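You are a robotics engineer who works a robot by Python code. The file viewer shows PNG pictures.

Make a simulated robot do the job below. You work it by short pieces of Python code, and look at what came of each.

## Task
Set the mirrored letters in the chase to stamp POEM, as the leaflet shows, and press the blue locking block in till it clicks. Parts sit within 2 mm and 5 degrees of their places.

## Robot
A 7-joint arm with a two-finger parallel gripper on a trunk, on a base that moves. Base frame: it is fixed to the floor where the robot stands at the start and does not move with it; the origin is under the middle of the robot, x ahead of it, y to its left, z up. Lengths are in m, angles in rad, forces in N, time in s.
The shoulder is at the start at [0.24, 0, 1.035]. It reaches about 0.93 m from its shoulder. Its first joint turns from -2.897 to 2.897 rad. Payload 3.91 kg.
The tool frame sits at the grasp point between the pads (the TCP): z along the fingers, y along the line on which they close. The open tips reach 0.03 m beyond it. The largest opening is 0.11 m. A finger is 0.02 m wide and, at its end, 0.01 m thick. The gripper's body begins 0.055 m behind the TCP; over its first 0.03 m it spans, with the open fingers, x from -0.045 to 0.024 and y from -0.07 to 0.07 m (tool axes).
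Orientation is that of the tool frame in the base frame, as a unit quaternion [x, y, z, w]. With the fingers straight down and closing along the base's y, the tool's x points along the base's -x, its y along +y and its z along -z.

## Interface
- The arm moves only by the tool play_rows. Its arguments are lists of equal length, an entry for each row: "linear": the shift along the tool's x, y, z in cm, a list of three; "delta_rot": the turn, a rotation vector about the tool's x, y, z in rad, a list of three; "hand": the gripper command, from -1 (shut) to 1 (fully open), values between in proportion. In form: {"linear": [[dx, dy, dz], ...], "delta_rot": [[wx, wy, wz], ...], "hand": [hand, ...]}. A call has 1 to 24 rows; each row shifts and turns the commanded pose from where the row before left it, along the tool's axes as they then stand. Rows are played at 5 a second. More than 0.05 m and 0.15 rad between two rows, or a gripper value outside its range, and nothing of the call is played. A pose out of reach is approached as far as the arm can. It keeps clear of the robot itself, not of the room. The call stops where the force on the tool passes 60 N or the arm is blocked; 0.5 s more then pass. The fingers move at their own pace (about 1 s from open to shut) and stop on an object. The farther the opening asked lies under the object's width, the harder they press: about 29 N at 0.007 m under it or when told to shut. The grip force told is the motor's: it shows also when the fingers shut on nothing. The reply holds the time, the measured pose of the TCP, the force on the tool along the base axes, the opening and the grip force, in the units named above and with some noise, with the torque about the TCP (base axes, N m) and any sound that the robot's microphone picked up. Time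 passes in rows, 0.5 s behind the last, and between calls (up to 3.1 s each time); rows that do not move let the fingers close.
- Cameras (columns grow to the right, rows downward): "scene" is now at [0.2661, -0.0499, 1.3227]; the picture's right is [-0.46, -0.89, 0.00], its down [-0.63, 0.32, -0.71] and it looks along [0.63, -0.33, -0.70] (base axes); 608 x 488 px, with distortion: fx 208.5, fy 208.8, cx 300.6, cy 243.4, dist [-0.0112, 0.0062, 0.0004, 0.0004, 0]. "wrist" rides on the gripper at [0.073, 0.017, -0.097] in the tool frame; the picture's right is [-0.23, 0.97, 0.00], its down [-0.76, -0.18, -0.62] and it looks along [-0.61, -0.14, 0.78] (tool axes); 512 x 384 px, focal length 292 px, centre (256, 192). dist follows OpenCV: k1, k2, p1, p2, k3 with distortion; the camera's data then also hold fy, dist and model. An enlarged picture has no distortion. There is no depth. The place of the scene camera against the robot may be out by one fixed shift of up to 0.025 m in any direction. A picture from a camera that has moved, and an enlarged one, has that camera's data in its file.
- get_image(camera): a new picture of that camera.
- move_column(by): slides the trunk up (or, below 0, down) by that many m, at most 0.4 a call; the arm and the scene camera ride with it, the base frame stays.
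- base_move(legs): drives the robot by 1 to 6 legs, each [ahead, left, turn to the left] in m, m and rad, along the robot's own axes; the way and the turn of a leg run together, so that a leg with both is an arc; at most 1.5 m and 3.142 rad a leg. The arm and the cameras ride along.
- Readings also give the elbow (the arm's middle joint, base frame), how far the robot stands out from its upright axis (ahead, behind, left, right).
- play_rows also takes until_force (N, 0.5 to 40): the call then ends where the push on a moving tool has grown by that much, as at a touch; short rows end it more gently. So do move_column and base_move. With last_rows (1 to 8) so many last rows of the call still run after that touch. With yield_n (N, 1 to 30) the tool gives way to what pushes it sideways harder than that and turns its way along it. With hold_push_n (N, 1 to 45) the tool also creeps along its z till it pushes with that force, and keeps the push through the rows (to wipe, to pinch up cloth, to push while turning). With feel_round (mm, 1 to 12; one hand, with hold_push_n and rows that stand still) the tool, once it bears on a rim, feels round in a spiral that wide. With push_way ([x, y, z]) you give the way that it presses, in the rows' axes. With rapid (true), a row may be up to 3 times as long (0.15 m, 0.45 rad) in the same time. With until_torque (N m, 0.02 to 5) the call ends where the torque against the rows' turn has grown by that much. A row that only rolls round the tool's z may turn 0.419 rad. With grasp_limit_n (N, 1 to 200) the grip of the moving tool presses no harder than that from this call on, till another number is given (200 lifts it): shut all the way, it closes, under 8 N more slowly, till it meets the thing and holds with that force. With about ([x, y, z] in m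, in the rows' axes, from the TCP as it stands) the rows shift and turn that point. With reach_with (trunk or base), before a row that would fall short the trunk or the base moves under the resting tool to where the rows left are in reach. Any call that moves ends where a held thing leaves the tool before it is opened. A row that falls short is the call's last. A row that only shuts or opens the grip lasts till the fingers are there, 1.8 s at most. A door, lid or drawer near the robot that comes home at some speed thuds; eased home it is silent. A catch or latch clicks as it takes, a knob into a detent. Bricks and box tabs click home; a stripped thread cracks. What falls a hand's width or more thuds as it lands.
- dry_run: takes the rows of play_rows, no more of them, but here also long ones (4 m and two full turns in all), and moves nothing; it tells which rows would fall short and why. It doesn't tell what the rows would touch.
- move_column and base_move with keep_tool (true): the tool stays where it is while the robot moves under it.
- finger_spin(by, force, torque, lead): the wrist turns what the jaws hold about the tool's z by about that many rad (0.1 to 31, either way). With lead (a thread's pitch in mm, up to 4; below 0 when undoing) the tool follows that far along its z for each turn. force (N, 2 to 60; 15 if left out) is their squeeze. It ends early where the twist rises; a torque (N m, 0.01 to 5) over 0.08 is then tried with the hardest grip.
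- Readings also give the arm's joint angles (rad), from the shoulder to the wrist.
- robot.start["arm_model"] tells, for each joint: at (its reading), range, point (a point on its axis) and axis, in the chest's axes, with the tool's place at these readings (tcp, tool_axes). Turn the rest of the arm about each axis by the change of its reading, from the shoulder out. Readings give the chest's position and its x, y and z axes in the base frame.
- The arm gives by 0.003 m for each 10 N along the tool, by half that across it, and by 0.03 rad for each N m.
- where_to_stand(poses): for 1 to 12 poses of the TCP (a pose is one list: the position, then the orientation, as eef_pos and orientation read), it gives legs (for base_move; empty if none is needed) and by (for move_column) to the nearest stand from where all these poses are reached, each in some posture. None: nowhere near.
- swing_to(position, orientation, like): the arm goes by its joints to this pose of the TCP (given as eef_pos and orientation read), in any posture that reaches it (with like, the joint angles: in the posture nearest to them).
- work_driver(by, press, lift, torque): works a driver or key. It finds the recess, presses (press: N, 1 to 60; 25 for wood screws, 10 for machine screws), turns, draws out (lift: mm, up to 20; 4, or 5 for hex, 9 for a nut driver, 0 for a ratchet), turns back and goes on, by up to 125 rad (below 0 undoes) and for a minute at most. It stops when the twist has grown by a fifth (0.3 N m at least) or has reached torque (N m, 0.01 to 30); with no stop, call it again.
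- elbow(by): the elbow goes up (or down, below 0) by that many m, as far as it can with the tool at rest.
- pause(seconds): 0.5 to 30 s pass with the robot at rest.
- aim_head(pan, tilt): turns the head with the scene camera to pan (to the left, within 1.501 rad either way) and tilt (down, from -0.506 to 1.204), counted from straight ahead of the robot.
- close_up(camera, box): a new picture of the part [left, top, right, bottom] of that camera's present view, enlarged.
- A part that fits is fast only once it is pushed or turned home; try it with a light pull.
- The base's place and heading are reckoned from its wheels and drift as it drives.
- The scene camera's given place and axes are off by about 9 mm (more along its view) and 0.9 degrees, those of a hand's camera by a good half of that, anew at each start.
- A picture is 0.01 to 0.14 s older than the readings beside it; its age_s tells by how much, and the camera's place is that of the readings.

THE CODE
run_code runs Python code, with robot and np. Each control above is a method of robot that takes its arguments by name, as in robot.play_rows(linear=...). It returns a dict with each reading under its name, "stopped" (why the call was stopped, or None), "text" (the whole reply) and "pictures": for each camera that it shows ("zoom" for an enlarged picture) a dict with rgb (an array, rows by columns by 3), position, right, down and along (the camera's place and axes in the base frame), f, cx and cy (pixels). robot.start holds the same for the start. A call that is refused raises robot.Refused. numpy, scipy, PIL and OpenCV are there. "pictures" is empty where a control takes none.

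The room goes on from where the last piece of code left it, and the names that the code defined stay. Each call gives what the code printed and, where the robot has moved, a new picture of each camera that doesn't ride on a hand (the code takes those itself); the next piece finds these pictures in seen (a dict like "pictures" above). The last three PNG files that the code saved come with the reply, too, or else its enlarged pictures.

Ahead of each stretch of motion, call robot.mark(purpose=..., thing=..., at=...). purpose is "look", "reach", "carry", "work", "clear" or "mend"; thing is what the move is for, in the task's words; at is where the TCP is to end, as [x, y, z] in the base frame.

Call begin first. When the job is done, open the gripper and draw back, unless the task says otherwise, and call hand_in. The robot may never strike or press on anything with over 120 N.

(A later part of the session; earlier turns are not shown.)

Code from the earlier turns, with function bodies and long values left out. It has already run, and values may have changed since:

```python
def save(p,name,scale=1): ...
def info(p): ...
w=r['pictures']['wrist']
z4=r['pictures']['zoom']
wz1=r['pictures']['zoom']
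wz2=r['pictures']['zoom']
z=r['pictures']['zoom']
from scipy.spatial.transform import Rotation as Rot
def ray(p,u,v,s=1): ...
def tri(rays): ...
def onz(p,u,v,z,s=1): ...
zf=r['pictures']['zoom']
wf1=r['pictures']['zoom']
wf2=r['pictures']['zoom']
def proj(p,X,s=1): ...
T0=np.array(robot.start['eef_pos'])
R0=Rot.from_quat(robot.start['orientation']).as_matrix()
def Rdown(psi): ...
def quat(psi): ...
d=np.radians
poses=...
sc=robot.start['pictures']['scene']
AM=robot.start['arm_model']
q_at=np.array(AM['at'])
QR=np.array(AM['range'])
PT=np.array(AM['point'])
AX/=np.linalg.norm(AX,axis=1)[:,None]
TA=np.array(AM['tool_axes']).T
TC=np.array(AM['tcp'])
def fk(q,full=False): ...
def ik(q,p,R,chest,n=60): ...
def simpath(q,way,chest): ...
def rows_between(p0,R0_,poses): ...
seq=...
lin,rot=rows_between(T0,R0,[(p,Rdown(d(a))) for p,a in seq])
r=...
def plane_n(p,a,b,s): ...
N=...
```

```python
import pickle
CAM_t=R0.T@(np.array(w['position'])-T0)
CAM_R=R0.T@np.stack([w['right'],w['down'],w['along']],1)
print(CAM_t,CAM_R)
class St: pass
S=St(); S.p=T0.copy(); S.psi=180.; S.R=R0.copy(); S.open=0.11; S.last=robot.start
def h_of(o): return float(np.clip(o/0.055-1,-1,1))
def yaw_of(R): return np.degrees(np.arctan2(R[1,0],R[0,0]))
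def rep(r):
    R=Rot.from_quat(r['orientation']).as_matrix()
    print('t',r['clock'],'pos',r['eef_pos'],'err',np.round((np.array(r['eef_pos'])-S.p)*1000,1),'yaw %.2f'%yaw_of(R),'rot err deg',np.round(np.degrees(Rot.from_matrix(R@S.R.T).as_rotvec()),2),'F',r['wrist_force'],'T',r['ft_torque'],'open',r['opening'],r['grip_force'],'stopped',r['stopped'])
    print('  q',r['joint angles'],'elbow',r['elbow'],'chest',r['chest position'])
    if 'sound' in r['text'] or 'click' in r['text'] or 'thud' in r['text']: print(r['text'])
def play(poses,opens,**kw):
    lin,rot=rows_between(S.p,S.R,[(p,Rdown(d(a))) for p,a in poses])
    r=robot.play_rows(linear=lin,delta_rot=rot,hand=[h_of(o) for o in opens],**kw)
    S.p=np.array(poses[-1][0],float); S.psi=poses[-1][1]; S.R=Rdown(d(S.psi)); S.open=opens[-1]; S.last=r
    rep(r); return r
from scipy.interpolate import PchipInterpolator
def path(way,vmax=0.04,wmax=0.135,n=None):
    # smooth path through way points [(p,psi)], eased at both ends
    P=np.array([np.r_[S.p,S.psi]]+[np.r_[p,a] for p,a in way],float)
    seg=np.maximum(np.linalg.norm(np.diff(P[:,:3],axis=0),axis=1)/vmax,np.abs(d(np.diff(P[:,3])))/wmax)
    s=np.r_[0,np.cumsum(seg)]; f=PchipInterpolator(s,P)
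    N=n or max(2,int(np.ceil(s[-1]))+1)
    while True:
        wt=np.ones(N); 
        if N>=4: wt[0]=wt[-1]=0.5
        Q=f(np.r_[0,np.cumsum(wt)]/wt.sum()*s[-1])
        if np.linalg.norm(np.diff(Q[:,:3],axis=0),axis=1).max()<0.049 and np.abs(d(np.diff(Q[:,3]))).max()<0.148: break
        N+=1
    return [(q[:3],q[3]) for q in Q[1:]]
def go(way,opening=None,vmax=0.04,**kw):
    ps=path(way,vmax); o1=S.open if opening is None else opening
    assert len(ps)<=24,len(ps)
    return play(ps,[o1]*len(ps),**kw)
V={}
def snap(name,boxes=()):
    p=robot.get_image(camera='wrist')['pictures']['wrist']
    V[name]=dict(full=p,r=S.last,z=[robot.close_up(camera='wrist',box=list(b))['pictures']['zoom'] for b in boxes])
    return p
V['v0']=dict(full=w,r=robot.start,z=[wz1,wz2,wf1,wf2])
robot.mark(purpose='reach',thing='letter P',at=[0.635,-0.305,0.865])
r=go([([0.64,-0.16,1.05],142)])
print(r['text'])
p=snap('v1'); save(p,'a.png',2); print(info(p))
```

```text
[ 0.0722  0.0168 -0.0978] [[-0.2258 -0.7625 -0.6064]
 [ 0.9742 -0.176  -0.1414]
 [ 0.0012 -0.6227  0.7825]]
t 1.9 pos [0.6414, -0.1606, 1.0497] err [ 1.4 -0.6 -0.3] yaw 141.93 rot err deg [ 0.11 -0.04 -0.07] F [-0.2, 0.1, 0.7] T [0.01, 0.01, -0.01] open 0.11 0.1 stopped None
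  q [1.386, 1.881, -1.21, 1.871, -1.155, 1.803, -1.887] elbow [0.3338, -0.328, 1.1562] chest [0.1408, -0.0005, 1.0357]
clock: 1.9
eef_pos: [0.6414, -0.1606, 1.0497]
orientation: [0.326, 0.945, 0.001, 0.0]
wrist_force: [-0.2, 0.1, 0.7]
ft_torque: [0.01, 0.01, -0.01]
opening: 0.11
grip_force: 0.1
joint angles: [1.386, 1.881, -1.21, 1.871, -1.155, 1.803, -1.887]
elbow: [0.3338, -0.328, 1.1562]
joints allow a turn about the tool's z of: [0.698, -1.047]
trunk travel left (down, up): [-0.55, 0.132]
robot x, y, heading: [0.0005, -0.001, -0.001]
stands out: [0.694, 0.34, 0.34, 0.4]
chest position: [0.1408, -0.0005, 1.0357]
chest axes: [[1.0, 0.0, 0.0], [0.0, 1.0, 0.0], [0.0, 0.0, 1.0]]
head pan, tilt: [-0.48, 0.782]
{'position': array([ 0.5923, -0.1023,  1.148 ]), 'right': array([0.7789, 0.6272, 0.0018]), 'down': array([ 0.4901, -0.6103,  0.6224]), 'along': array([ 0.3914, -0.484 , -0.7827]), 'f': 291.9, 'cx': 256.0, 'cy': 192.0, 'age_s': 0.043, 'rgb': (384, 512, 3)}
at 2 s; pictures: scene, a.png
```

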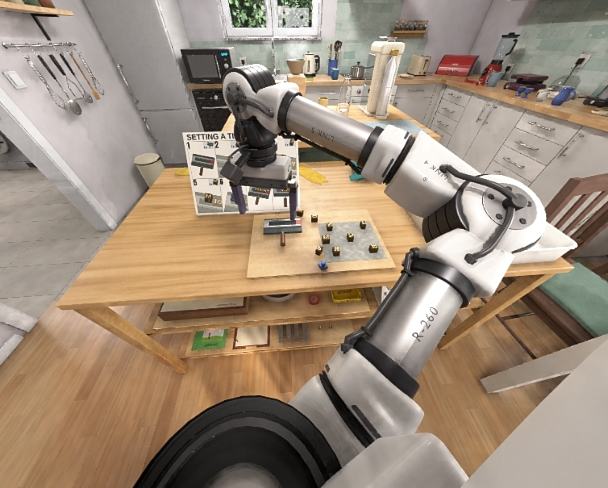

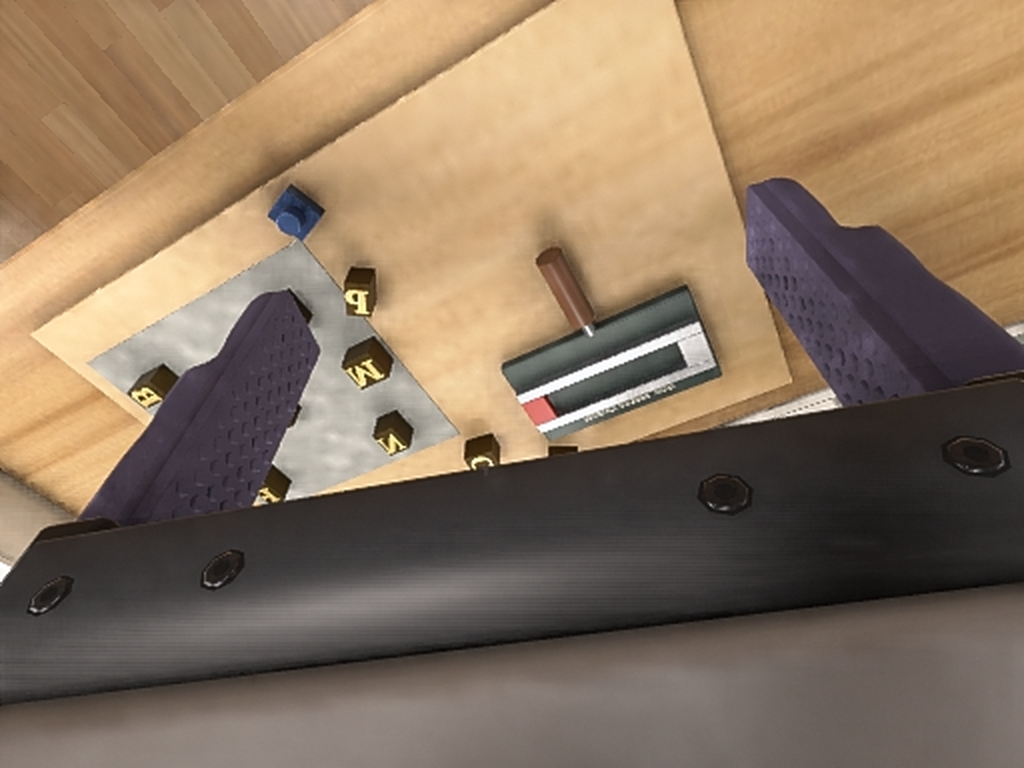

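```python
def zoom(cam,box): return robot.close_up(camera=cam,box=list(box))['pictures']['zoom']
V['v1']['z']=[zoom('wrist',(244,134,366,226)),zoom('wrist',(120,85,220,160)),zoom('wrist',(150,160,260,242))]
for n,zz in zip('abc',V['v1']['z']): save(zz,n+'.png',2); print(info(zz))
SZ=[zoom('scene',(290,200,395,280)),zoom('scene',(292,203,327,231)),zoom('scene',(308,230,348,262)),zoom('scene',(308,250,343,278)),zoom('scene',(260,212,306,248)),zoom('scene',(178,125,305,220))]
```

```text
{'position': array([ 0.5923, -0.1023,  1.148 ]), 'right': array([0.7789, 0.6272, 0.0018]), 'down': array([ 0.4901, -0.6103,  0.6224]), 'along': array([ 0.3914, -0.484 , -0.7827]), 'f': 1218.3, 'cx': 51.5, 'cy': 242.1, 'age_s': 0.043, 'rgb': (384, 512, 3)}
{'position': array([ 0.5923, -0.1023,  1.148 ]), 'right': array([0.7789, 0.6272, 0.0018]), 'down': array([ 0.4901, -0.6103,  0.6224]), 'along': array([ 0.3914, -0.484 , -0.7827]), 'f': 1494.5, 'cx': 696.3, 'cy': 547.8, 'age_s': 0.043, 'rgb': (384, 512, 3)}
{'position': array([ 0.5923, -0.1023,  1.148 ]), 'right': array([0.7789, 0.6272, 0.0018]), 'down': array([ 0.4901, -0.6103,  0.6224]), 'along': array([ 0.3914, -0.484 , -0.7827]), 'f': 1358.6, 'cx': 493.4, 'cy': 150.1, 'age_s': 0.043, 'rgb': (384, 512, 3)}
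at 2 s; pictures: a.png, b.png, c.png
```

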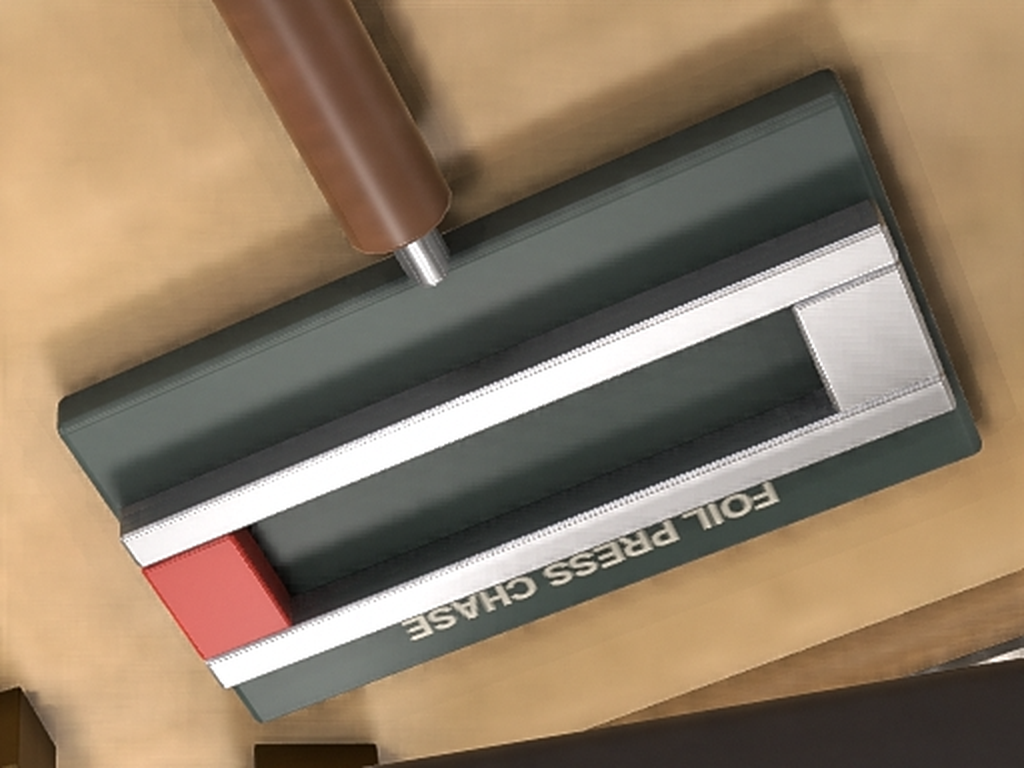

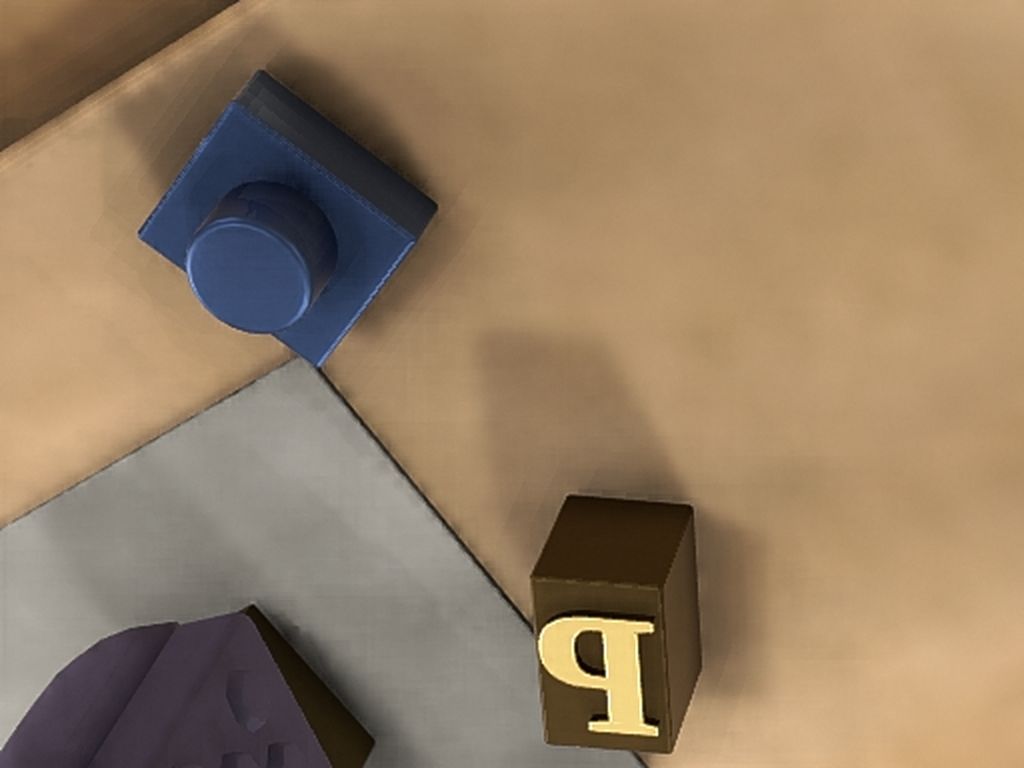

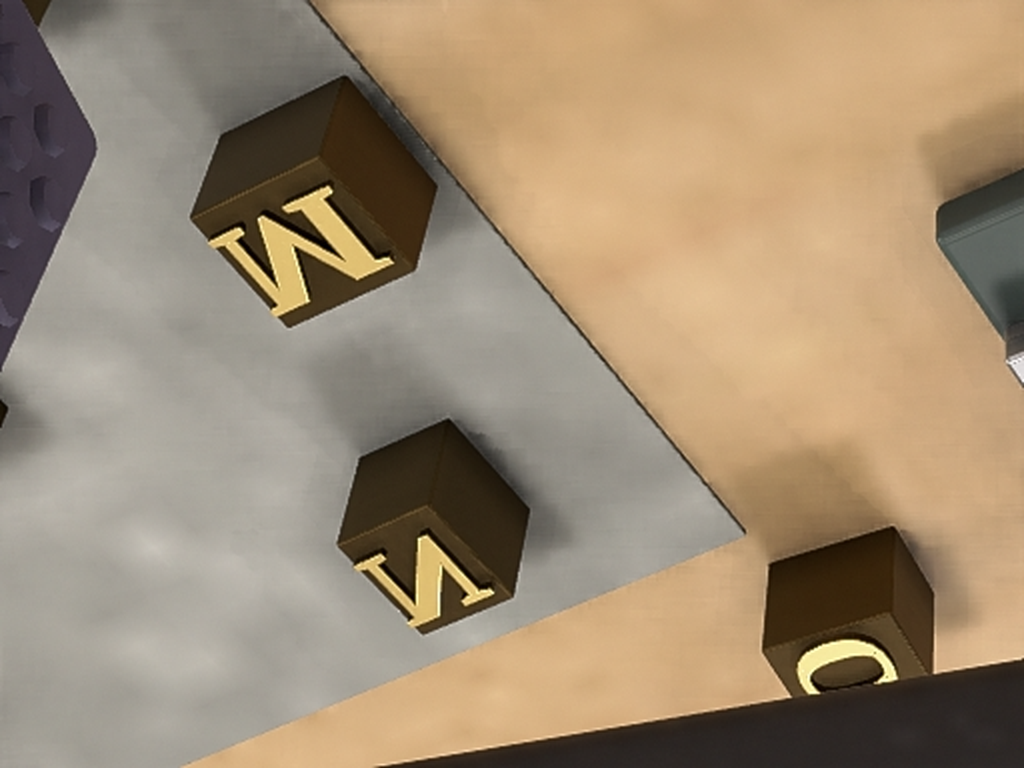

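```python
save(SZ[0],'a.png',2); save(SZ[1],'b.png',1.5); save(SZ[5],'c.png',2)
```

```text
at 2 s; pictures: a.png, b.png, c.png
```

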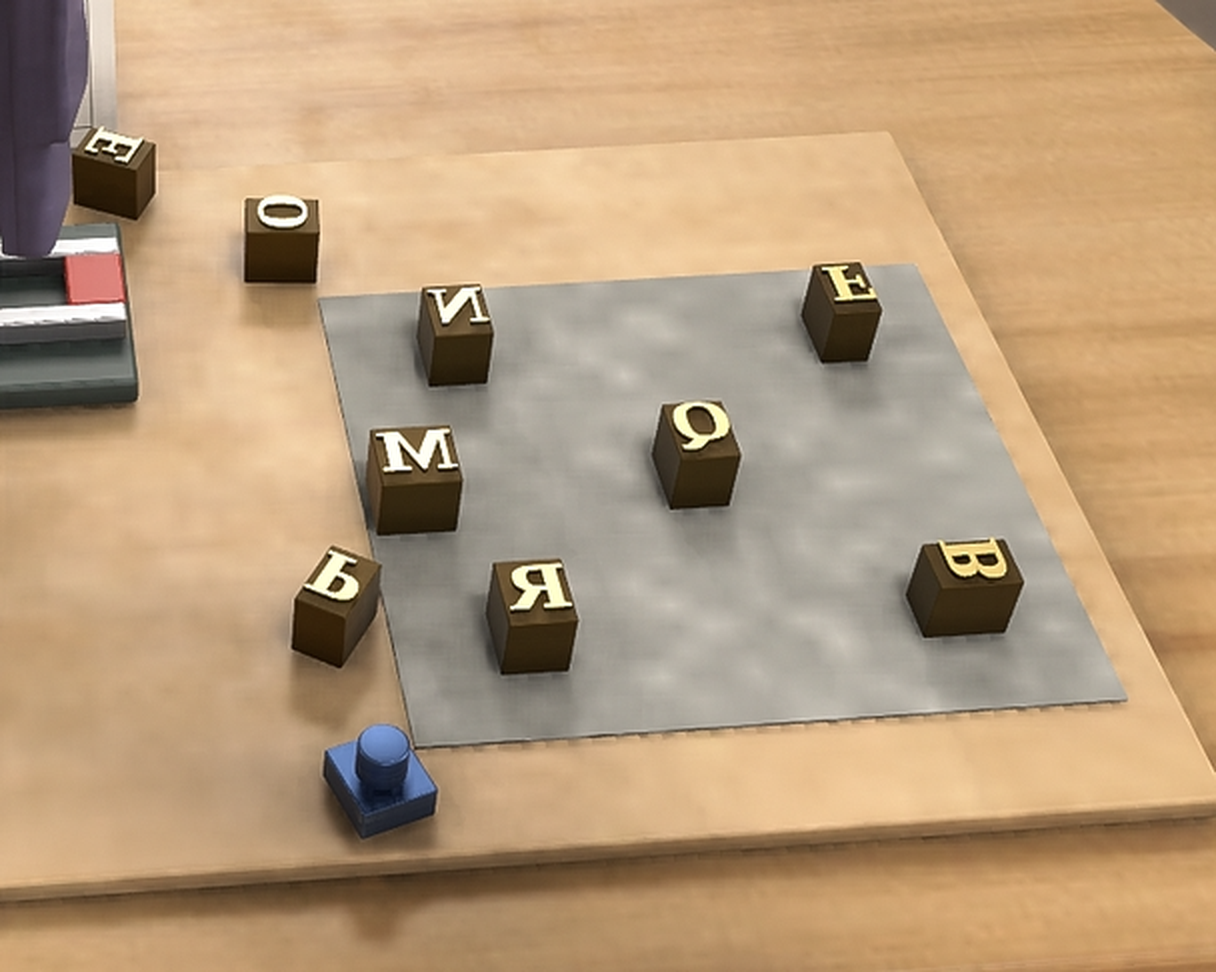

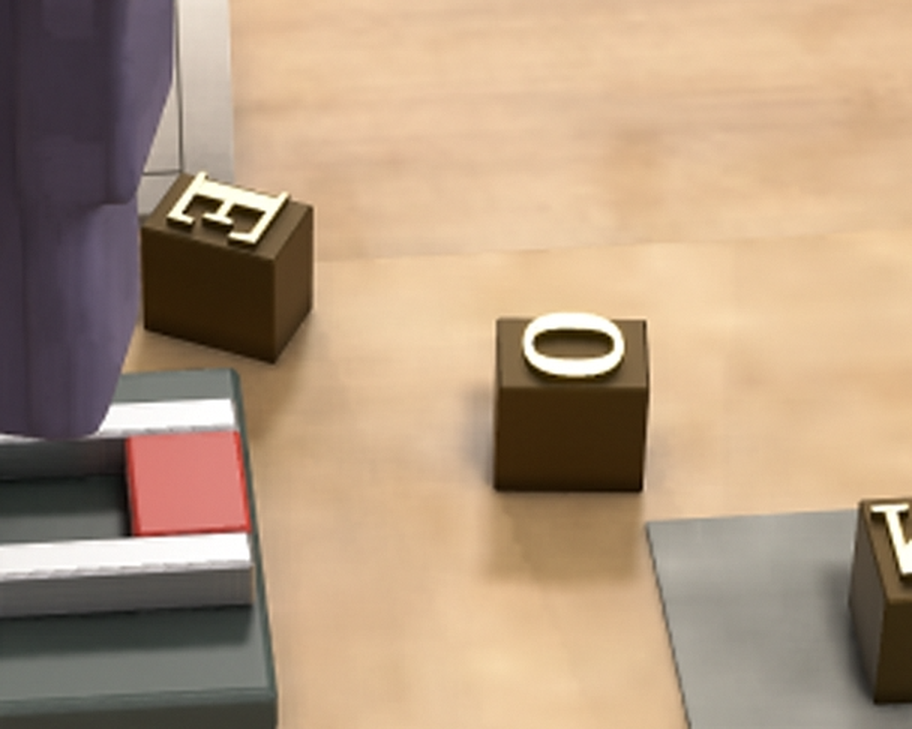

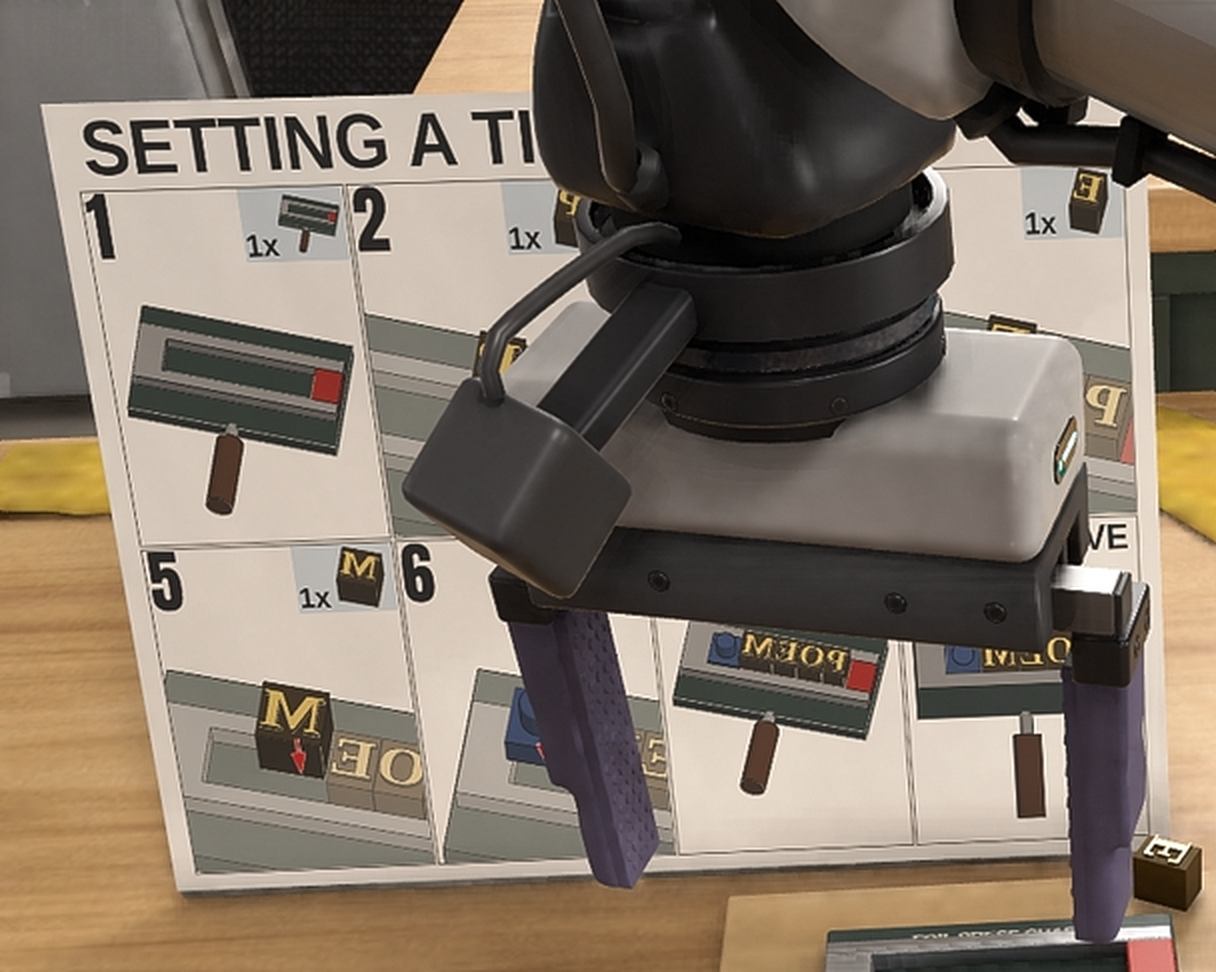

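```python
from scipy.optimize import least_squares
# ---- model: named points from parameters
PAR={}  # name:(value, sigma or None)
def addp(n,v,s=None): PAR[n]=[v,s]
for i in range(3): addp('hr%d'%i,0,d(0.6)); addp('ht%d'%i,0,0.005); addp('sr%d'%i,0,d(1.0)); addp('st%d'%i,0,0.02)
addp('hf',0,0.002); addp('sf',0,0.003)
addp('z0',0.825,0.05); addp('H',0.022,0.01); addp('D',0.022,0.01); addp('zm',0.0005,0.0005)
def addbox(n,x,y,a,wd): addp(n+'x',x,.1);addp(n+'y',y,.1);addp(n+'a',d(a),1);addp(n+'w',wd,.01)
# a = azimuth of the box's own +u (right); corner name: t/b, n/f, l/r
addbox('P',.635,-.305,-140,.016); addbox('M',.67,-.35,-115,.022); addbox('O',.785,-.375,-115,.022); addbox('E',.845,-.345,-140,.022); addbox('N',.73,-.39,-115,.018); addbox('R',.605,-.35,-115,.018)
addbox('B',.58,-.285,-85,.02)
addp('Od',.017,.01); addp('Ed',.015,.01); addp('Bd',.022,.01); addp('BH',.010,.01); addp('BK',.024,.01)
addbox('C',.815,-.26,-113,.097); addp('Cd',.023,.01); addp('Cz',.018,.01); addp('Cf',.008,.01); addp('Crw',.008,.01); addp('Cel',.018,.01); addp('Cer',.018,.01)
addp('tipz',0.03,0.0005); addp('tipx',0.01,0.001); addp('tipy',0,0.0005)
def pt(n,P):
    o,c=n.split('.')
    if o=='pt': return np.array([P[c+'x'],P[c+'y'],P['z0']+(P['zm'] if c.startswith('mat') else 0)])
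    a=P[o+'a']; u=np.array([np.cos(a),np.sin(a),0]); v=np.array([-np.sin(a),np.cos(a),0])
    base=np.array([P[o+'x'],P[o+'y'],P['z0']+(P['zm'] if o in('M','N','R') else 0)])
    if c=='knob': return base+[0,0,P['BK']]
    sv=-1 if c[1]=='n' else 1; su=-1 if c[2]=='l' else 1
    if o=='C':
        if c[0]=='o': return base+u*su*(P['Cw']/2+(P['Cel'] if su<0 else P['Cer']))+v*sv*(P['Cd']/2+P['Crw'])+[0,0,P['Cz']]
        return base+u*su*P['Cw']/2+v*sv*P['Cd']/2+[0,0,P['Cz'] if c[0]=='t' else P['Cf']]
    dep=P.get(o+'d',P['D']); H=P.get(o+'H',P['H'])
    return base+u*su*P[o+'w']/2+v*sv*dep/2+[0,0,H if c[0]=='t' else 0]
OBS=[]  # (view, pic, scale, name, u, v, sigma_px)
def addview(vn):
    for i in range(3): addp(vn+'r%d'%i,0,d(0.05)); addp(vn+'t%d'%i,0,0.0003)
def obs(vn,pic,s,dic,sig=2.0):
    if vn+'r0' not in PAR: addview(vn)
    for k,(u,v) in dic.items(): OBS.append((vn,pic,s,k,u,v,sig))
def orth(M):
    U,_,Vt=np.linalg.svd(M); return U@Vt
CAM_R=orth(CAM_R)
def g3(P,n): return np.array([P[n+'0'],P[n+'1'],P[n+'2']])
def toolpose(pic):
    Rc=orth(np.stack([pic['right'],pic['down'],pic['along']],1)); Rt=Rc@CAM_R.T
    return np.array(pic['position'])-Rt@CAM_t,Rt
def campose(vn,pic,P):
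    if vn and vn.startswith('s'):
        Rc=orth(np.stack([pic['right'],pic['down'],pic['along']],1))@Rot.from_rotvec(g3(P,'sr')).as_matrix(); t=np.array(pic['position'])+g3(P,'st'); f=pic['f']*(1+P['sf'])
        if vn+'r0' in P: Rc=Rot.from_rotvec(g3(P,vn+'r')).as_matrix()@Rc; t=t+g3(P,vn+'t')
        return t,Rc,f
    tp,Rt=toolpose(pic)
    if vn and vn+'r0' in P: Rt=Rot.from_rotvec(g3(P,vn+'r')).as_matrix()@Rt; tp=tp+g3(P,vn+'t')
    return tp+Rt@(CAM_t+g3(P,'ht')),Rt@CAM_R@Rot.from_rotvec(g3(P,'hr')).as_matrix(),pic['f']*(1+P['hf'])
def pj(cp,pic,X,s):
    t,Rc,f=cp; c=(np.asarray(X)-t)@Rc
    return np.stack([(pic['cx']+f*c[...,0]/c[...,2])*s,(pic['cy']+f*c[...,1]/c[...,2])*s],-1)
def residuals(P,detail=False):
    out=[];cache={}
    for vn,pic,s,k,u,v,sig in OBS:
        if vn not in cache: cache[vn]=campose(vn,pic,P)
        t,Rc,_=cache[vn]; f=pic['f']*(1+P['sf' if vn.startswith('s') else 'hf'])
        if k.startswith('tip'):
            _,tv,sx,sy,op=k.split('_'); tp,Rt=toolpose(V[tv]['full'])
            Rt=Rot.from_rotvec(g3(P,tv+'r')).as_matrix()@Rt; tp=tp+g3(P,tv+'t')
            X=tp+Rt@np.array([int(sx)*P['tipx'],int(sy)*(float(op)/2+P['tipy']),P['tipz']])
        else: X=pt(k,P)
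        e=pj((t,Rc,f),pic,X,s)-[u,v]
        if detail and np.abs(e).max()>detail*sig: print(vn,k,np.round(e,1))
        out+=list(e/sig)
    return out
SOL={}
def solve(detail=2):
    names=list(PAR); x0=np.array([SOL.get(n,PAR[n][0]) for n in names]); pr=np.array([PAR[n][0] for n in names]); sg=np.array([PAR[n][1] for n in names])
    fun=lambda x: np.r_[residuals(dict(zip(names,x))),(x-pr)/sg]
    res=least_squares(fun,x0,x_scale=np.minimum(sg,.005),loss='soft_l1',f_scale=2)
    SOL.update(dict(zip(names,res.x))); cov=np.linalg.inv(res.jac.T@res.jac); SD=dict(zip(names,np.sqrt(np.diag(cov))))
    print('rms',np.sqrt(np.mean(np.square(residuals(SOL,detail)))))
    return SD
def show(SD,keys):
    print('; '.join('%s %.2f±%.2f'%((n,np.degrees(SOL[n]),np.degrees(SD[n])) if (n.endswith('a') or n[-2:-1]=='r' and n[-1].isdigit()) else (n,SOL[n]*1000,SD[n]*1000)) for n in keys))
for n,(x,y) in dict(matnl=(.59,-.30),matfl=(.77,-.38)).items(): addp(n+'x',x,.1); addp(n+'y',y,.1)
obs('v0',wf1,2,{'tip_v0_1_-1_0.11':(503,113),'tip_v0_-1_-1_0.11':(631,351)},5)
obs('v0',wf2,2,{'tip_v0_1_1_0.11':(257,160),'tip_v0_-1_1_0.11':(255,432)},5)
obs('v0',wz1,2,{'P.tnl':(536,392),'P.tnr':(479,360),'P.tfr':(449,403),'P.tfl':(508,437),'P.bnl':(585,337),'P.bnr':(526,302),'B.knob':(420,180),
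 'R.tnl':(289,299),'R.tnr':(200,288),'R.tfl':(306,379),'R.bnl':(331,254),'R.bnr':(249,244),'R.bfl':(356,331),
 'M.bnl':(490,449),'M.bnr':(399,438),'M.tnr':(357,486),'M.tnl':(455,498),'M.tfl':(470,565),'M.bfl':(508,513),'N.bnl':(442,613),'N.bnr':(375,605),'N.tnr':(336,654),'N.tnl':(406,662),
 'B.bnl':(488,89),'B.bfl':(538,177),'B.tnr':(380,121),'B.tfl':(520,198)})
obs('v0',wz2,2,{'C.tnl':(534,568),'C.onl':(611,548)},3)
z=V['v1']['z']
obs('v1',z[1],2,{'P.tnr':(531,577),'P.tnl':(664,587),'P.tfl':(670,753),'P.tfr':(546,743),'P.bnr':(568,495),'P.bnl':(693,505),'P.bfl':(702,667),'B.knob':(249,276),
 'B.bnl':(261,69),'B.bfl':(439,208),'B.tnl':(234,101),'B.tfl':(415,243),'B.tnr':(138,236),'B.tfr':(318,369)})
obs('v1',z[2],2,{'M.bnl':(345,75),'M.bnr':(221,135),'M.tnr':(190,216),'M.tnl':(318,156),'M.tfl':(415,269),'M.bfl':(437,186),'M.tfr':(288,328),
 'N.bnl':(449,419),'N.bnr':(358,458),'N.tnr':(337,544),'N.tnl':(428,505),'N.bfl':(530,510),'N.tfl':(513,595),'N.tfr':(423,634),'pt.matfl':(746,532),
 'O.bnl':(893,526),'O.bnr':(769,564),'O.tnr':(762,651),'O.tnl':(890,613),'O.bfl':(934,594)})
obs('v1',z[0],2,{'C.tnl':(793,308),'C.tfl':(838,413),'C.tnr':(247,527),'C.tfr':(291,625),'C.onl':(884,223),'C.ofl':(956,409),'C.onr':(121,537),'C.ofr':(226,689)},3)
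obs('s1',SZ[0],2,{'M.tfl':(370,428),'M.tfr':(452,425),'M.tnl':(376,486),'M.tnr':(463,483),'M.bnl':(378,534),'M.bnr':(457,531),'N.bnl':(429,385),'N.bnr':(487,382),'N.tfl':(421,286),'R.tfl':(493,561),'R.tfr':(563,559),'R.bnl':(502,673),'R.bnr':(569,670),'R.tnr':(578,623),
 'P.bnl':(292,649),'P.bnr':(340,667),'P.tfl':(333,546),'P.tfr':(381,561),'B.knob':(383,743),'B.bnl':(364,839),'B.tfl':(323,750),'B.tnr':(438,788),'pt.matfl':(318,297),'pt.matnl':(416,747)})
obs('s1',SZ[1],1.5,{'O.tfl':(497,319),'O.tfr':(646,320),'O.tnl':(497,387),'O.tnr':(649,388),'O.bnl':(495,490),'O.bnr':(643,491),'E.tfl':(183,173),'E.tfr':(314,205),'E.tnr':(275,260),'E.tnl':(142,227),'E.bnl':(145,328),'E.bnr':(274,362),'E.bfr':(312,306),'C.tfr':(125,437),'C.tnr':(132,536)},3)
obs('s0',z4,1.7,{'C.tnl':(217,341),'C.tfl':(218,274),'C.tnr':(649,319),'C.tfr':(644,251),'C.onl':(138,371),'C.onr':(730,339),'C.ofr':(718,227),'C.ofl':(146,255)},3)
obs('s0',zf,2,{'tip_v0_1_1_0.11':(447,738),'tip_v0_-1_1_0.11':(447,660),'tip_v0_1_-1_0.11':(1064,523)},4)
SD=solve(); show(SD,[n for n in PAR if not n.startswith(('v0','v1','s0','s1'))])
```

```text
v0 P.tnl [11.2 -8.6]
v0 P.tnr [  6.8 -12.7]
v0 B.knob [6.5 2.5]
v0 R.tnl [-4.4  0.4]
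v1 C.tnr [-9.2  4.7]
v1 C.tfr [ 6.1 -1.8]
s1 M.tnl [ 6.8 -1.2]
rms 0.9010774482154018
hr0 0.04±0.16; ht0 -5.92±0.66; sr0 -0.92±0.16; st0 -6.86±1.96; hr1 -0.41±0.15; ht1 -0.70±0.45; sr1 0.03±0.21; st1 1.92±1.71; hr2 0.36±0.13; ht2 -0.15±1.15; sr2 0.38±0.17; st2 -3.42±1.76; hf -0.77±1.92; sf 0.61±2.65; z0 809.70±1.72; H 20.82±0.16; D 23.17±0.16; zm 0.90±0.36; Px 636.00±0.78; Py -311.53±1.12; Pa -147.16±0.42; Pw 15.34±0.18; Mx 667.33±0.89; My -357.27±1.36; Ma -113.61±0.43; Mw 23.31±0.23; Ox 783.03±1.29; Oy -379.82±1.70; Oa -119.11±0.67; Ow 23.49±0.27; Ex 840.25±1.59; Ey -348.33±1.77; Ea -140.88±1.05; Ew 23.30±0.42; Nx 716.02±1.06; Ny -403.55±1.66; Na -112.94±0.57; Nw 18.16±0.26; Rx 606.27±0.82; Ry -357.12±1.27; Ra -114.24±0.81; Rw 19.09±0.35; Bx 580.61±0.72; By -291.83±0.97; Ba -95.22±0.38; Bw 21.39±0.25; Od 17.38±0.42; Ed 16.12±0.56; Bd 23.46±0.18; BH 10.12±0.38; BK 20.85±0.50; Cx 809.21±1.50; Cy -259.38±1.37; Ca -113.53±0.24; Cw 98.17±0.54; Cd 23.67±0.52; Cz 18.02±1.24; Cf 8.00±10.00; Crw 8.49±0.37; Cel 17.25±0.37; Cer 18.04±0.49; tipz 30.00±0.50; tipx 9.70±0.18; tipy 0.31±0.40; matnlx 588.58±1.01; matnly -308.72±1.23; matflx 761.88±1.27; matfly -381.55±1.71
at 2 s; pictures: none, as the robot has not moved
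```

```python
robot.mark(purpose='reach',thing='letter P',at=[0.636,-0.3115,0.85])
r=go([([0.638,-0.27,0.96],78),([0.635,-0.311,0.895],33)],opening=0.042)
p=snap('v2'); save(p,'a.png',2)
def box_of(vn,names,margin=12,pic=None):
    pic=pic or V[vn]['full']; uv=pj(campose(vn,pic,SOL),pic,np.array([pt(n,SOL) for n in names]),1)
    lo=uv.min(0)-margin; hi=uv.max(0)+margin; c=(lo+hi)/2; hw=max((hi-lo)[0],(hi-lo)[1]*4/3,86)/2
    W,Hh=pic['rgb'].shape[1],pic['rgb'].shape[0]
    c=np.clip(c,[hw,hw*.75],[W-hw,Hh-hw*.75])
    return [int(c[0]-hw),int(c[1]-hw*.75),int(c[0]+hw),int(c[1]+hw*.75)]
def corners(o): return [o+'.'+a+b+c for a in 'tb' for b in 'nf' for c in 'lr']
def predict(vn,pic,names,s=2):
    cp=campose(vn,pic,SOL); print({n:tuple(int(round(x)) for x in pj(cp,pic,pt(n,SOL),s)) for n in names})
V['v2']['z']=[zoom('wrist',box_of('v2',corners('P'))),zoom('wrist',box_of('v2',corners('B')+['B.knob']))]
for n,zz,o in zip('bc',V['v2']['z'],'PB'): save(zz,n+'.png',2); predict('v2',zz,corners(o))
```

```text
t 5.6 pos [0.6382, -0.3119, 0.8953] err [ 3.2 -0.9  0.3] yaw 32.63 rot err deg [ 0.22  0.07 -0.37] F [-0.9, -0.2, 0.3] T [0.03, 0.0, 0.01] open 0.042 0.0 stopped None
  q [1.562, 1.82, -1.609, 1.775, -1.332, 1.485, -0.372] elbow [0.2777, -0.3501, 1.1233] chest [0.1408, -0.0005, 1.0357]
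{'P.tnl': (270, 377), 'P.tnr': (351, 640), 'P.tfl': (708, 273), 'P.tfr': (768, 547), 'P.bnl': (296, 232), 'P.bnr': (369, 481), 'P.bfl': (695, 135), 'P.bfr': (750, 392)}
{'B.tnl': (288, 522), 'B.tnr': (608, 633), 'B.tfl': (394, 229), 'B.tfr': (733, 355), 'B.bnl': (318, 432), 'B.bnr': (626, 542), 'B.bfl': (423, 145), 'B.bfr': (748, 268)}
at 6 s; pictures: scene, a.png, b.png, c.png
```

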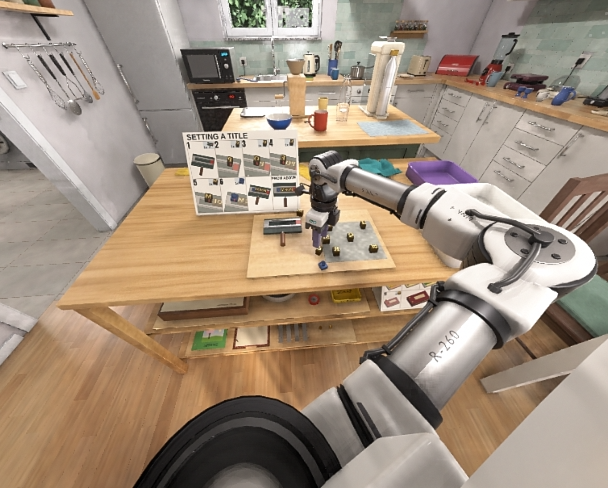

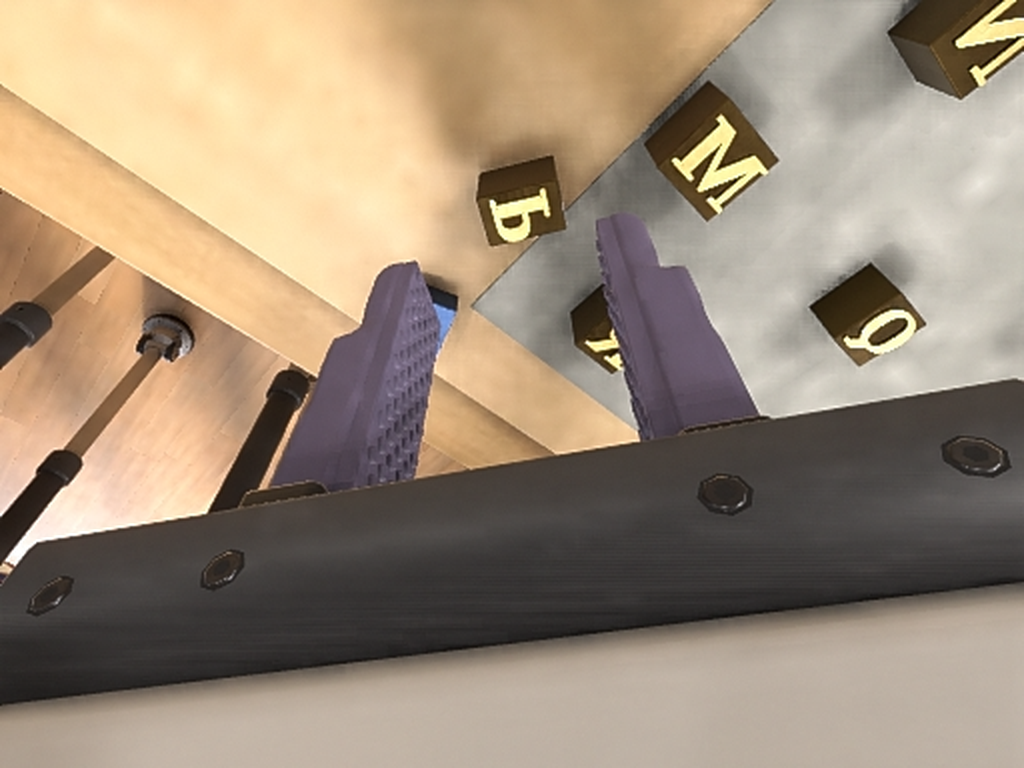

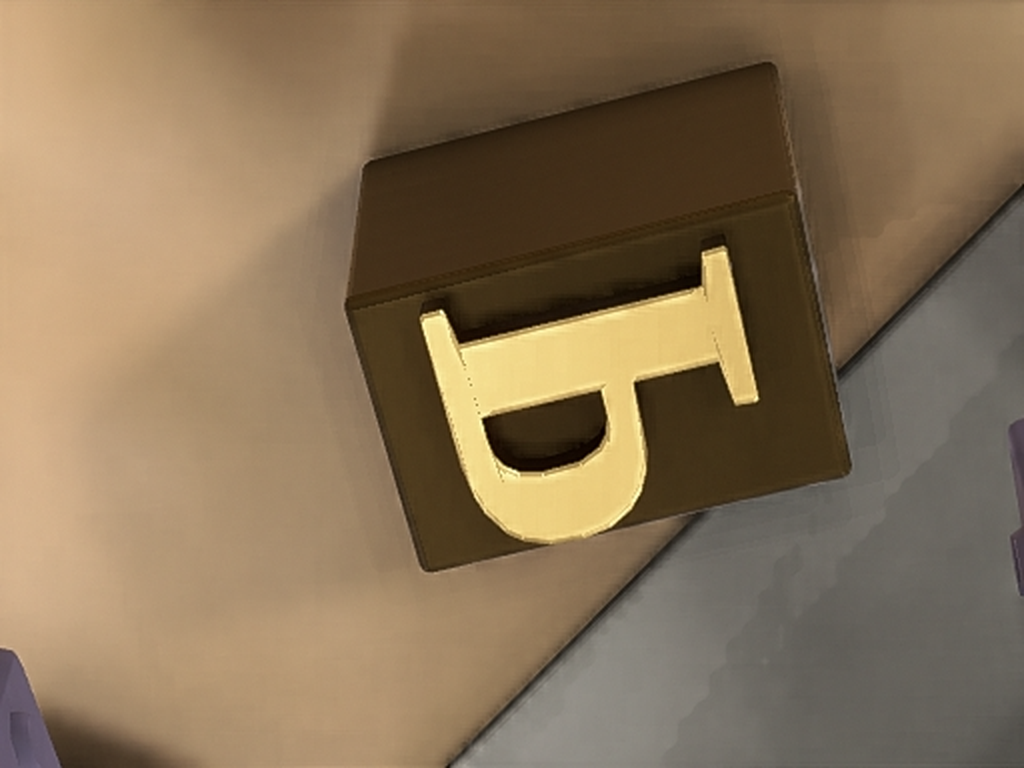

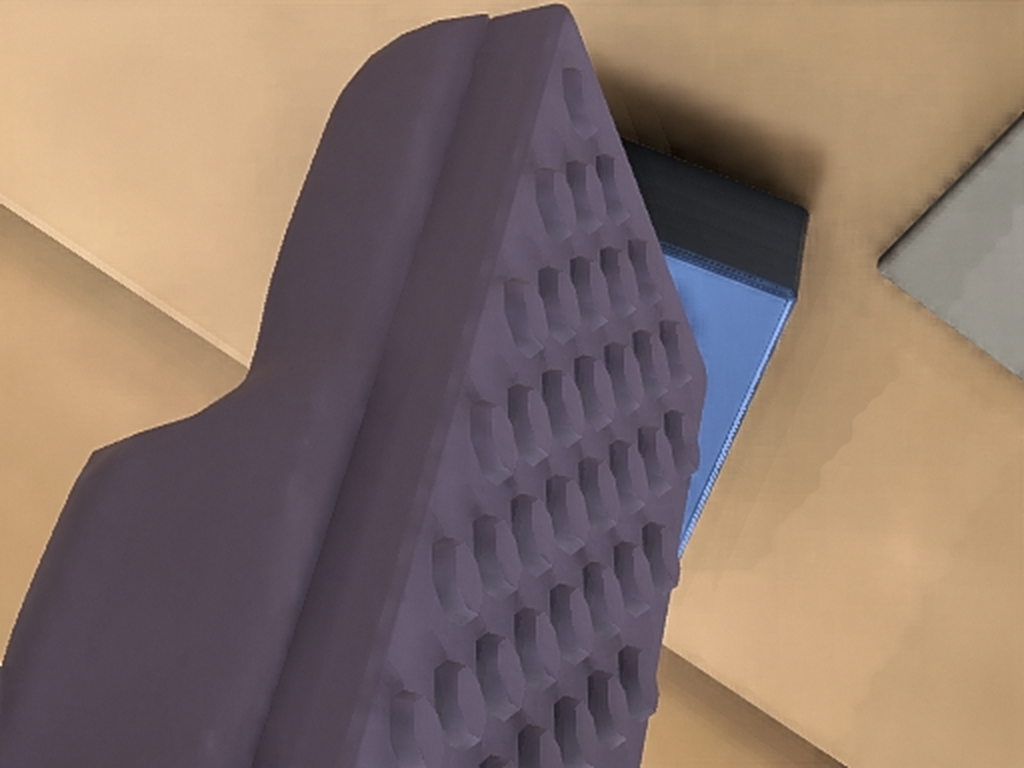

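```python
V['v2']['z']+=[zoom('wrist',(305,32,409,110)),zoom('wrist',(426,0,512,64)),zoom('wrist',(270,95,366,167))]
for n,zz,o in zip('abc',V['v2']['z'][2:],'MNR'): save(zz,n+'.png',2); predict('v2',zz,corners(o))
print(toolpose(V['v2']['full'])[0],V['v2']['r']['eef_pos'],yaw_of(toolpose(V['v2']['full'])[1]))
LZ=zoom('scene',(178,125,305,220)); LZ2=zoom('scene',(262,175,302,207))
```

```text
{'M.tnl': (156, 575), 'M.tnr': (407, 840), 'M.tfl': (500, 251), 'M.tfr': (747, 553), 'M.bnl': (99, 456), 'M.bnr': (331, 704), 'M.bfl': (406, 156), 'M.bfr': (635, 436)}
{'N.tnl': (341, 375), 'N.tnr': (534, 691), 'N.tfl': (942, -133), 'N.tfr': (1117, 234), 'N.bnl': (102, 286), 'N.bnr': (287, 575), 'N.bfl': (619, -173), 'N.bfr': (792, 158)}
{'R.tnl': (122, 873), 'R.tnr': (321, 1034), 'R.tfl': (401, 647), 'R.tfr': (599, 826), 'R.bnl': (103, 697), 'R.bnr': (288, 852), 'R.bfl': (358, 479), 'R.bfr': (543, 651)}
[ 0.6388 -0.3123  0.895 ] [0.6382, -0.3119, 0.8953] 32.645234680887505
at 6 s; pictures: a.png, b.png, c.png
```

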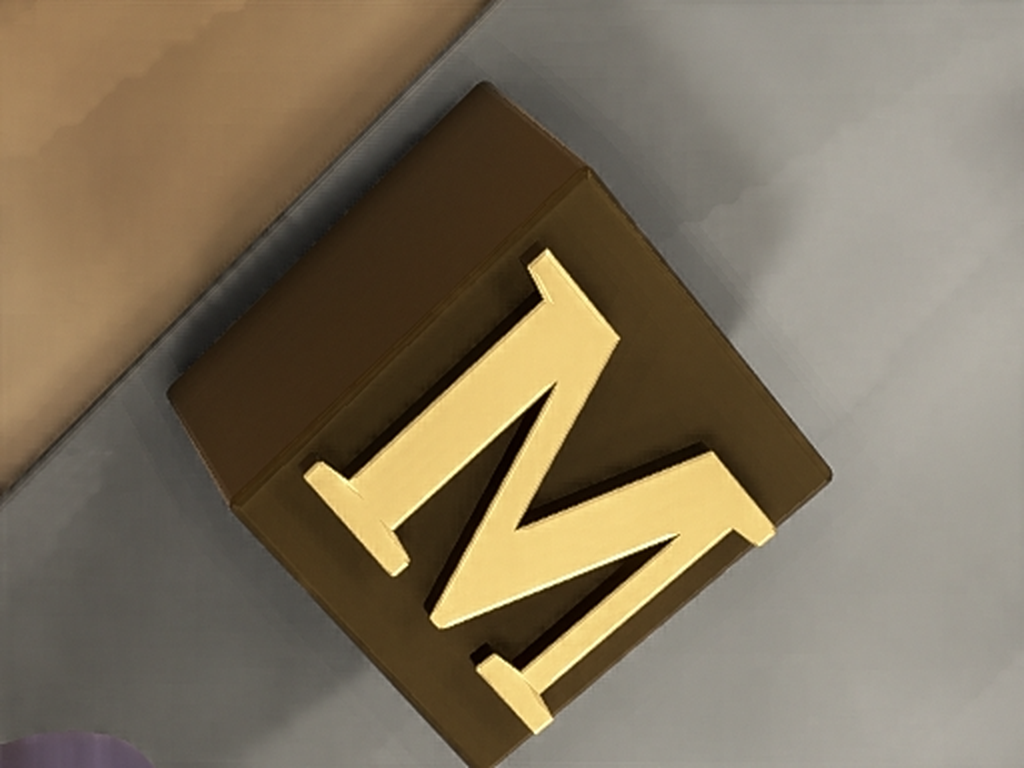

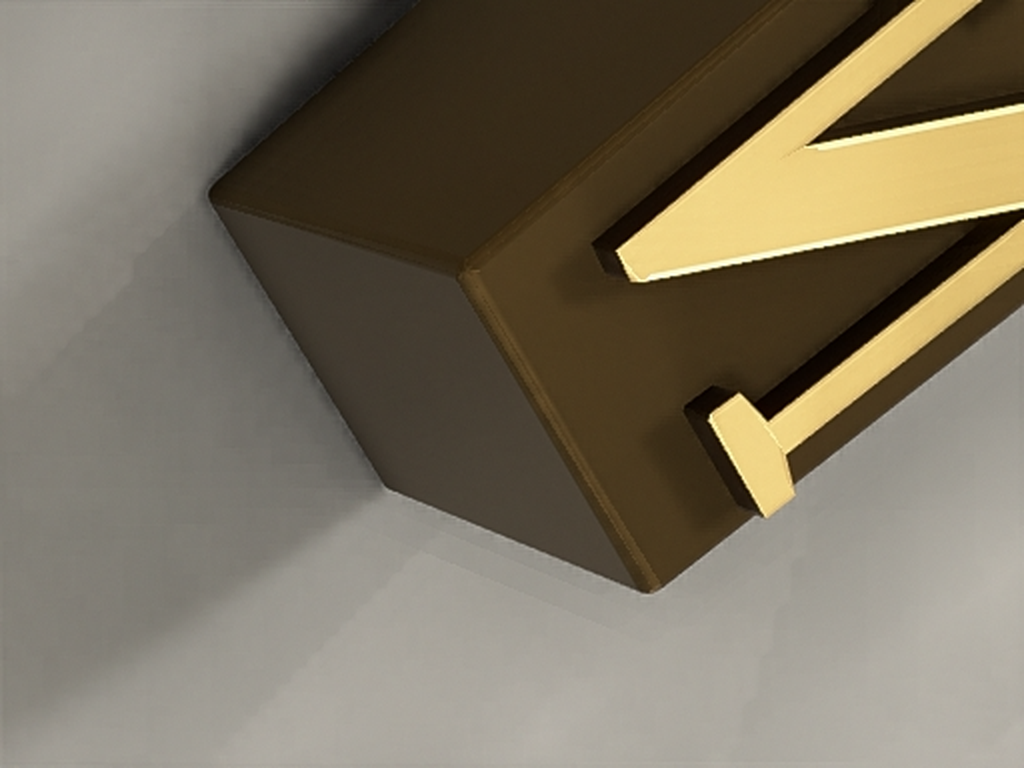

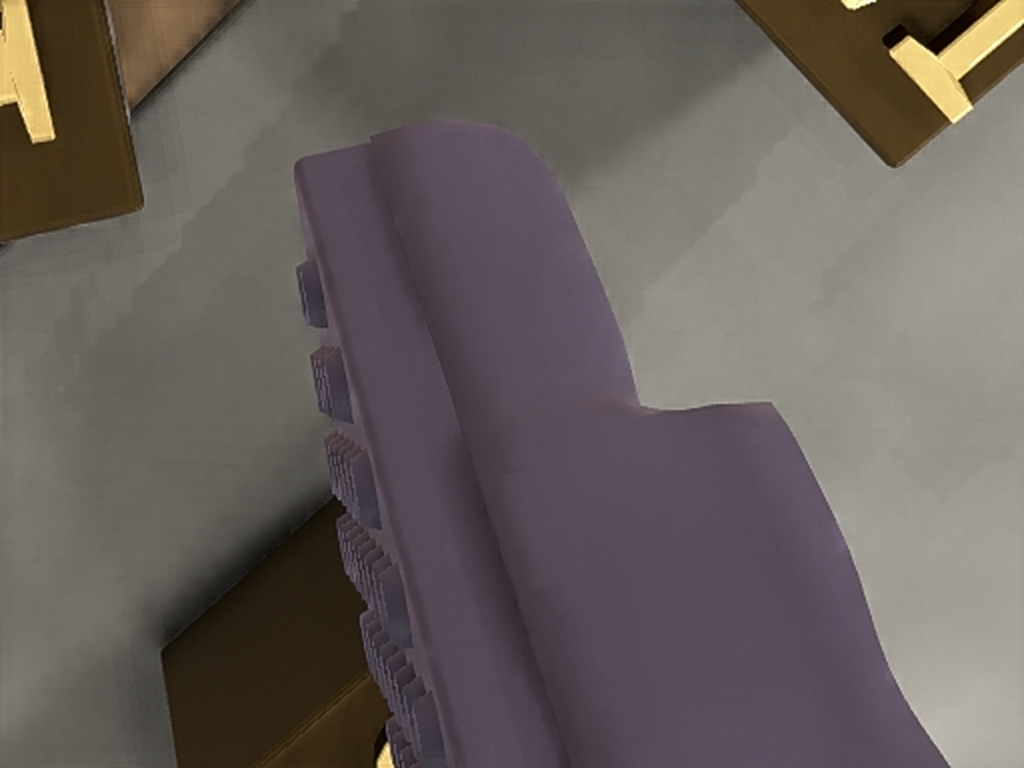

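```python
z=V['v2']['z']
obs('v2',z[0],2,{'P.tnl':(345,302),'P.tnr':(425,574),'P.tfl':(794,193),'P.tfr':(851,474),'P.bnl':(364,161),'P.bfl':(775,60)},3)
obs('v2',z[1],2,{'B.bfr':(810,209),'B.tfr':(796,297),'pt.matnl':(877,266)},3)
obs('v2',z[1],2,{'tip_v2_1_-1_0.042':(567,1),'tip_v2_-1_-1_0.042':(708,373)},7)
obs('v2',z[4],2,{'tip_v2_1_1_0.042':(293,160)},7)
obs('v2',z[4],2,{'M.tnr':(895,168),'R.bnl':(161,651)},3)
obs('v2',z[2],2,{'M.tnl':(231,505),'M.tfl':(590,169),'M.tfr':(834,477),'M.bnl':(166,393),'M.bfl':(484,79)},3)
obs('v2',z[3],2,{'N.tnl':(465,272),'N.tnr':(650,596),'N.bnl':(208,194),'N.bnr':(386,488)},3)
OBS[:]=[o for o in OBS if not (o[0]=='v0' and o[3] in('P.tnl','P.tnr')) and not (o[0]=='v1' and o[3] in ('C.tnr','C.tfr'))]
def keys(): return [n for n in PAR if not (n[0] in 'vs' and n[1].isdigit())]
SD=solve(); show(SD,keys()); show(SD,[n for n in PAR if n[0]=='v' and n[1].isdigit()])
save(LZ,'a.png',2); save(LZ2,'b.png',2)
```

```text
v0 B.knob [6.7 2. ]
v0 R.tnl [-5.6 -0.7]
v0 M.bfl [0.5 4.4]
s1 M.tnl [ 6.7 -0.9]
rms 0.5892632589946418
hr0 -0.14±0.09; ht0 -6.01±0.52; sr0 -0.83±0.11; st0 -8.04±1.75; hr1 -0.31±0.10; ht1 -0.98±0.29; sr1 0.01±0.17; st1 1.51±1.48; hr2 0.40±0.12; ht2 0.81±0.86; sr2 0.42±0.16; st2 -3.52±1.51; hf -0.80±1.74; sf -0.88±2.61; z0 805.37±0.90; H 20.97±0.12; D 23.73±0.09; zm 1.22±0.22; Px 638.97±0.41; Py -314.74±0.37; Pa -147.13±0.27; Pw 15.62±0.12; Mx 670.76±0.49; My -360.87±0.48; Ma -113.42±0.25; Mw 23.60±0.15; Ox 788.20±0.70; Oy -384.12±0.75; Oa -119.08±0.66; Ow 23.79±0.26; Ex 846.24±0.93; Ey -352.32±0.91; Ea -140.94±1.04; Ew 23.59±0.42; Nx 720.07±0.60; Ny -407.80±0.65; Na -113.12±0.32; Nw 18.31±0.15; Rx 608.85±0.51; Ry -360.64±0.44; Ra -113.84±0.75; Rw 19.05±0.31; Bx 582.90±0.40; By -294.71±0.32; Ba -95.33±0.34; Bw 21.60±0.18; Od 17.67±0.42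; Ed 16.34±0.57; Bd 23.67±0.16; BH 10.43±0.25; BK 21.20±0.43; Cx 813.44±1.17; Cy -261.59±0.87; Ca -113.42±0.24; Cw 99.40±0.46; Cd 24.00±0.56; Cz 19.50±1.32; Cf 8.00±10.00; Crw 8.58±0.39; Cel 17.42±0.37; Cer 17.85±0.55; tipz 29.99±0.50; tipx 9.57±0.15; tipy 0.18±0.23; matnlx 591.70±0.49; matnly -311.75±0.37; matflx 766.56±0.73; matfly -385.58±0.80
v0r0 -0.04±0.05; v0t0 -0.25±0.32; v0r1 0.00±0.05; v0t1 -0.11±0.29; v0r2 -0.08±0.06; v0t2 0.17±0.30; v1r0 0.01±0.04; v1t0 0.96±0.45; v1r1 -0.03±0.05; v1t1 -0.05±0.26; v1r2 0.13±0.06; v1t2 -0.05±0.27; v2r0 -0.00±0.05; v2t0 -0.31±0.35; v2r1 -0.01±0.05; v2t1 0.17±0.30; v2r2 -0.02±0.05; v2t2 -0.12±0.29
at 6 s; pictures: a.png, b.png
```

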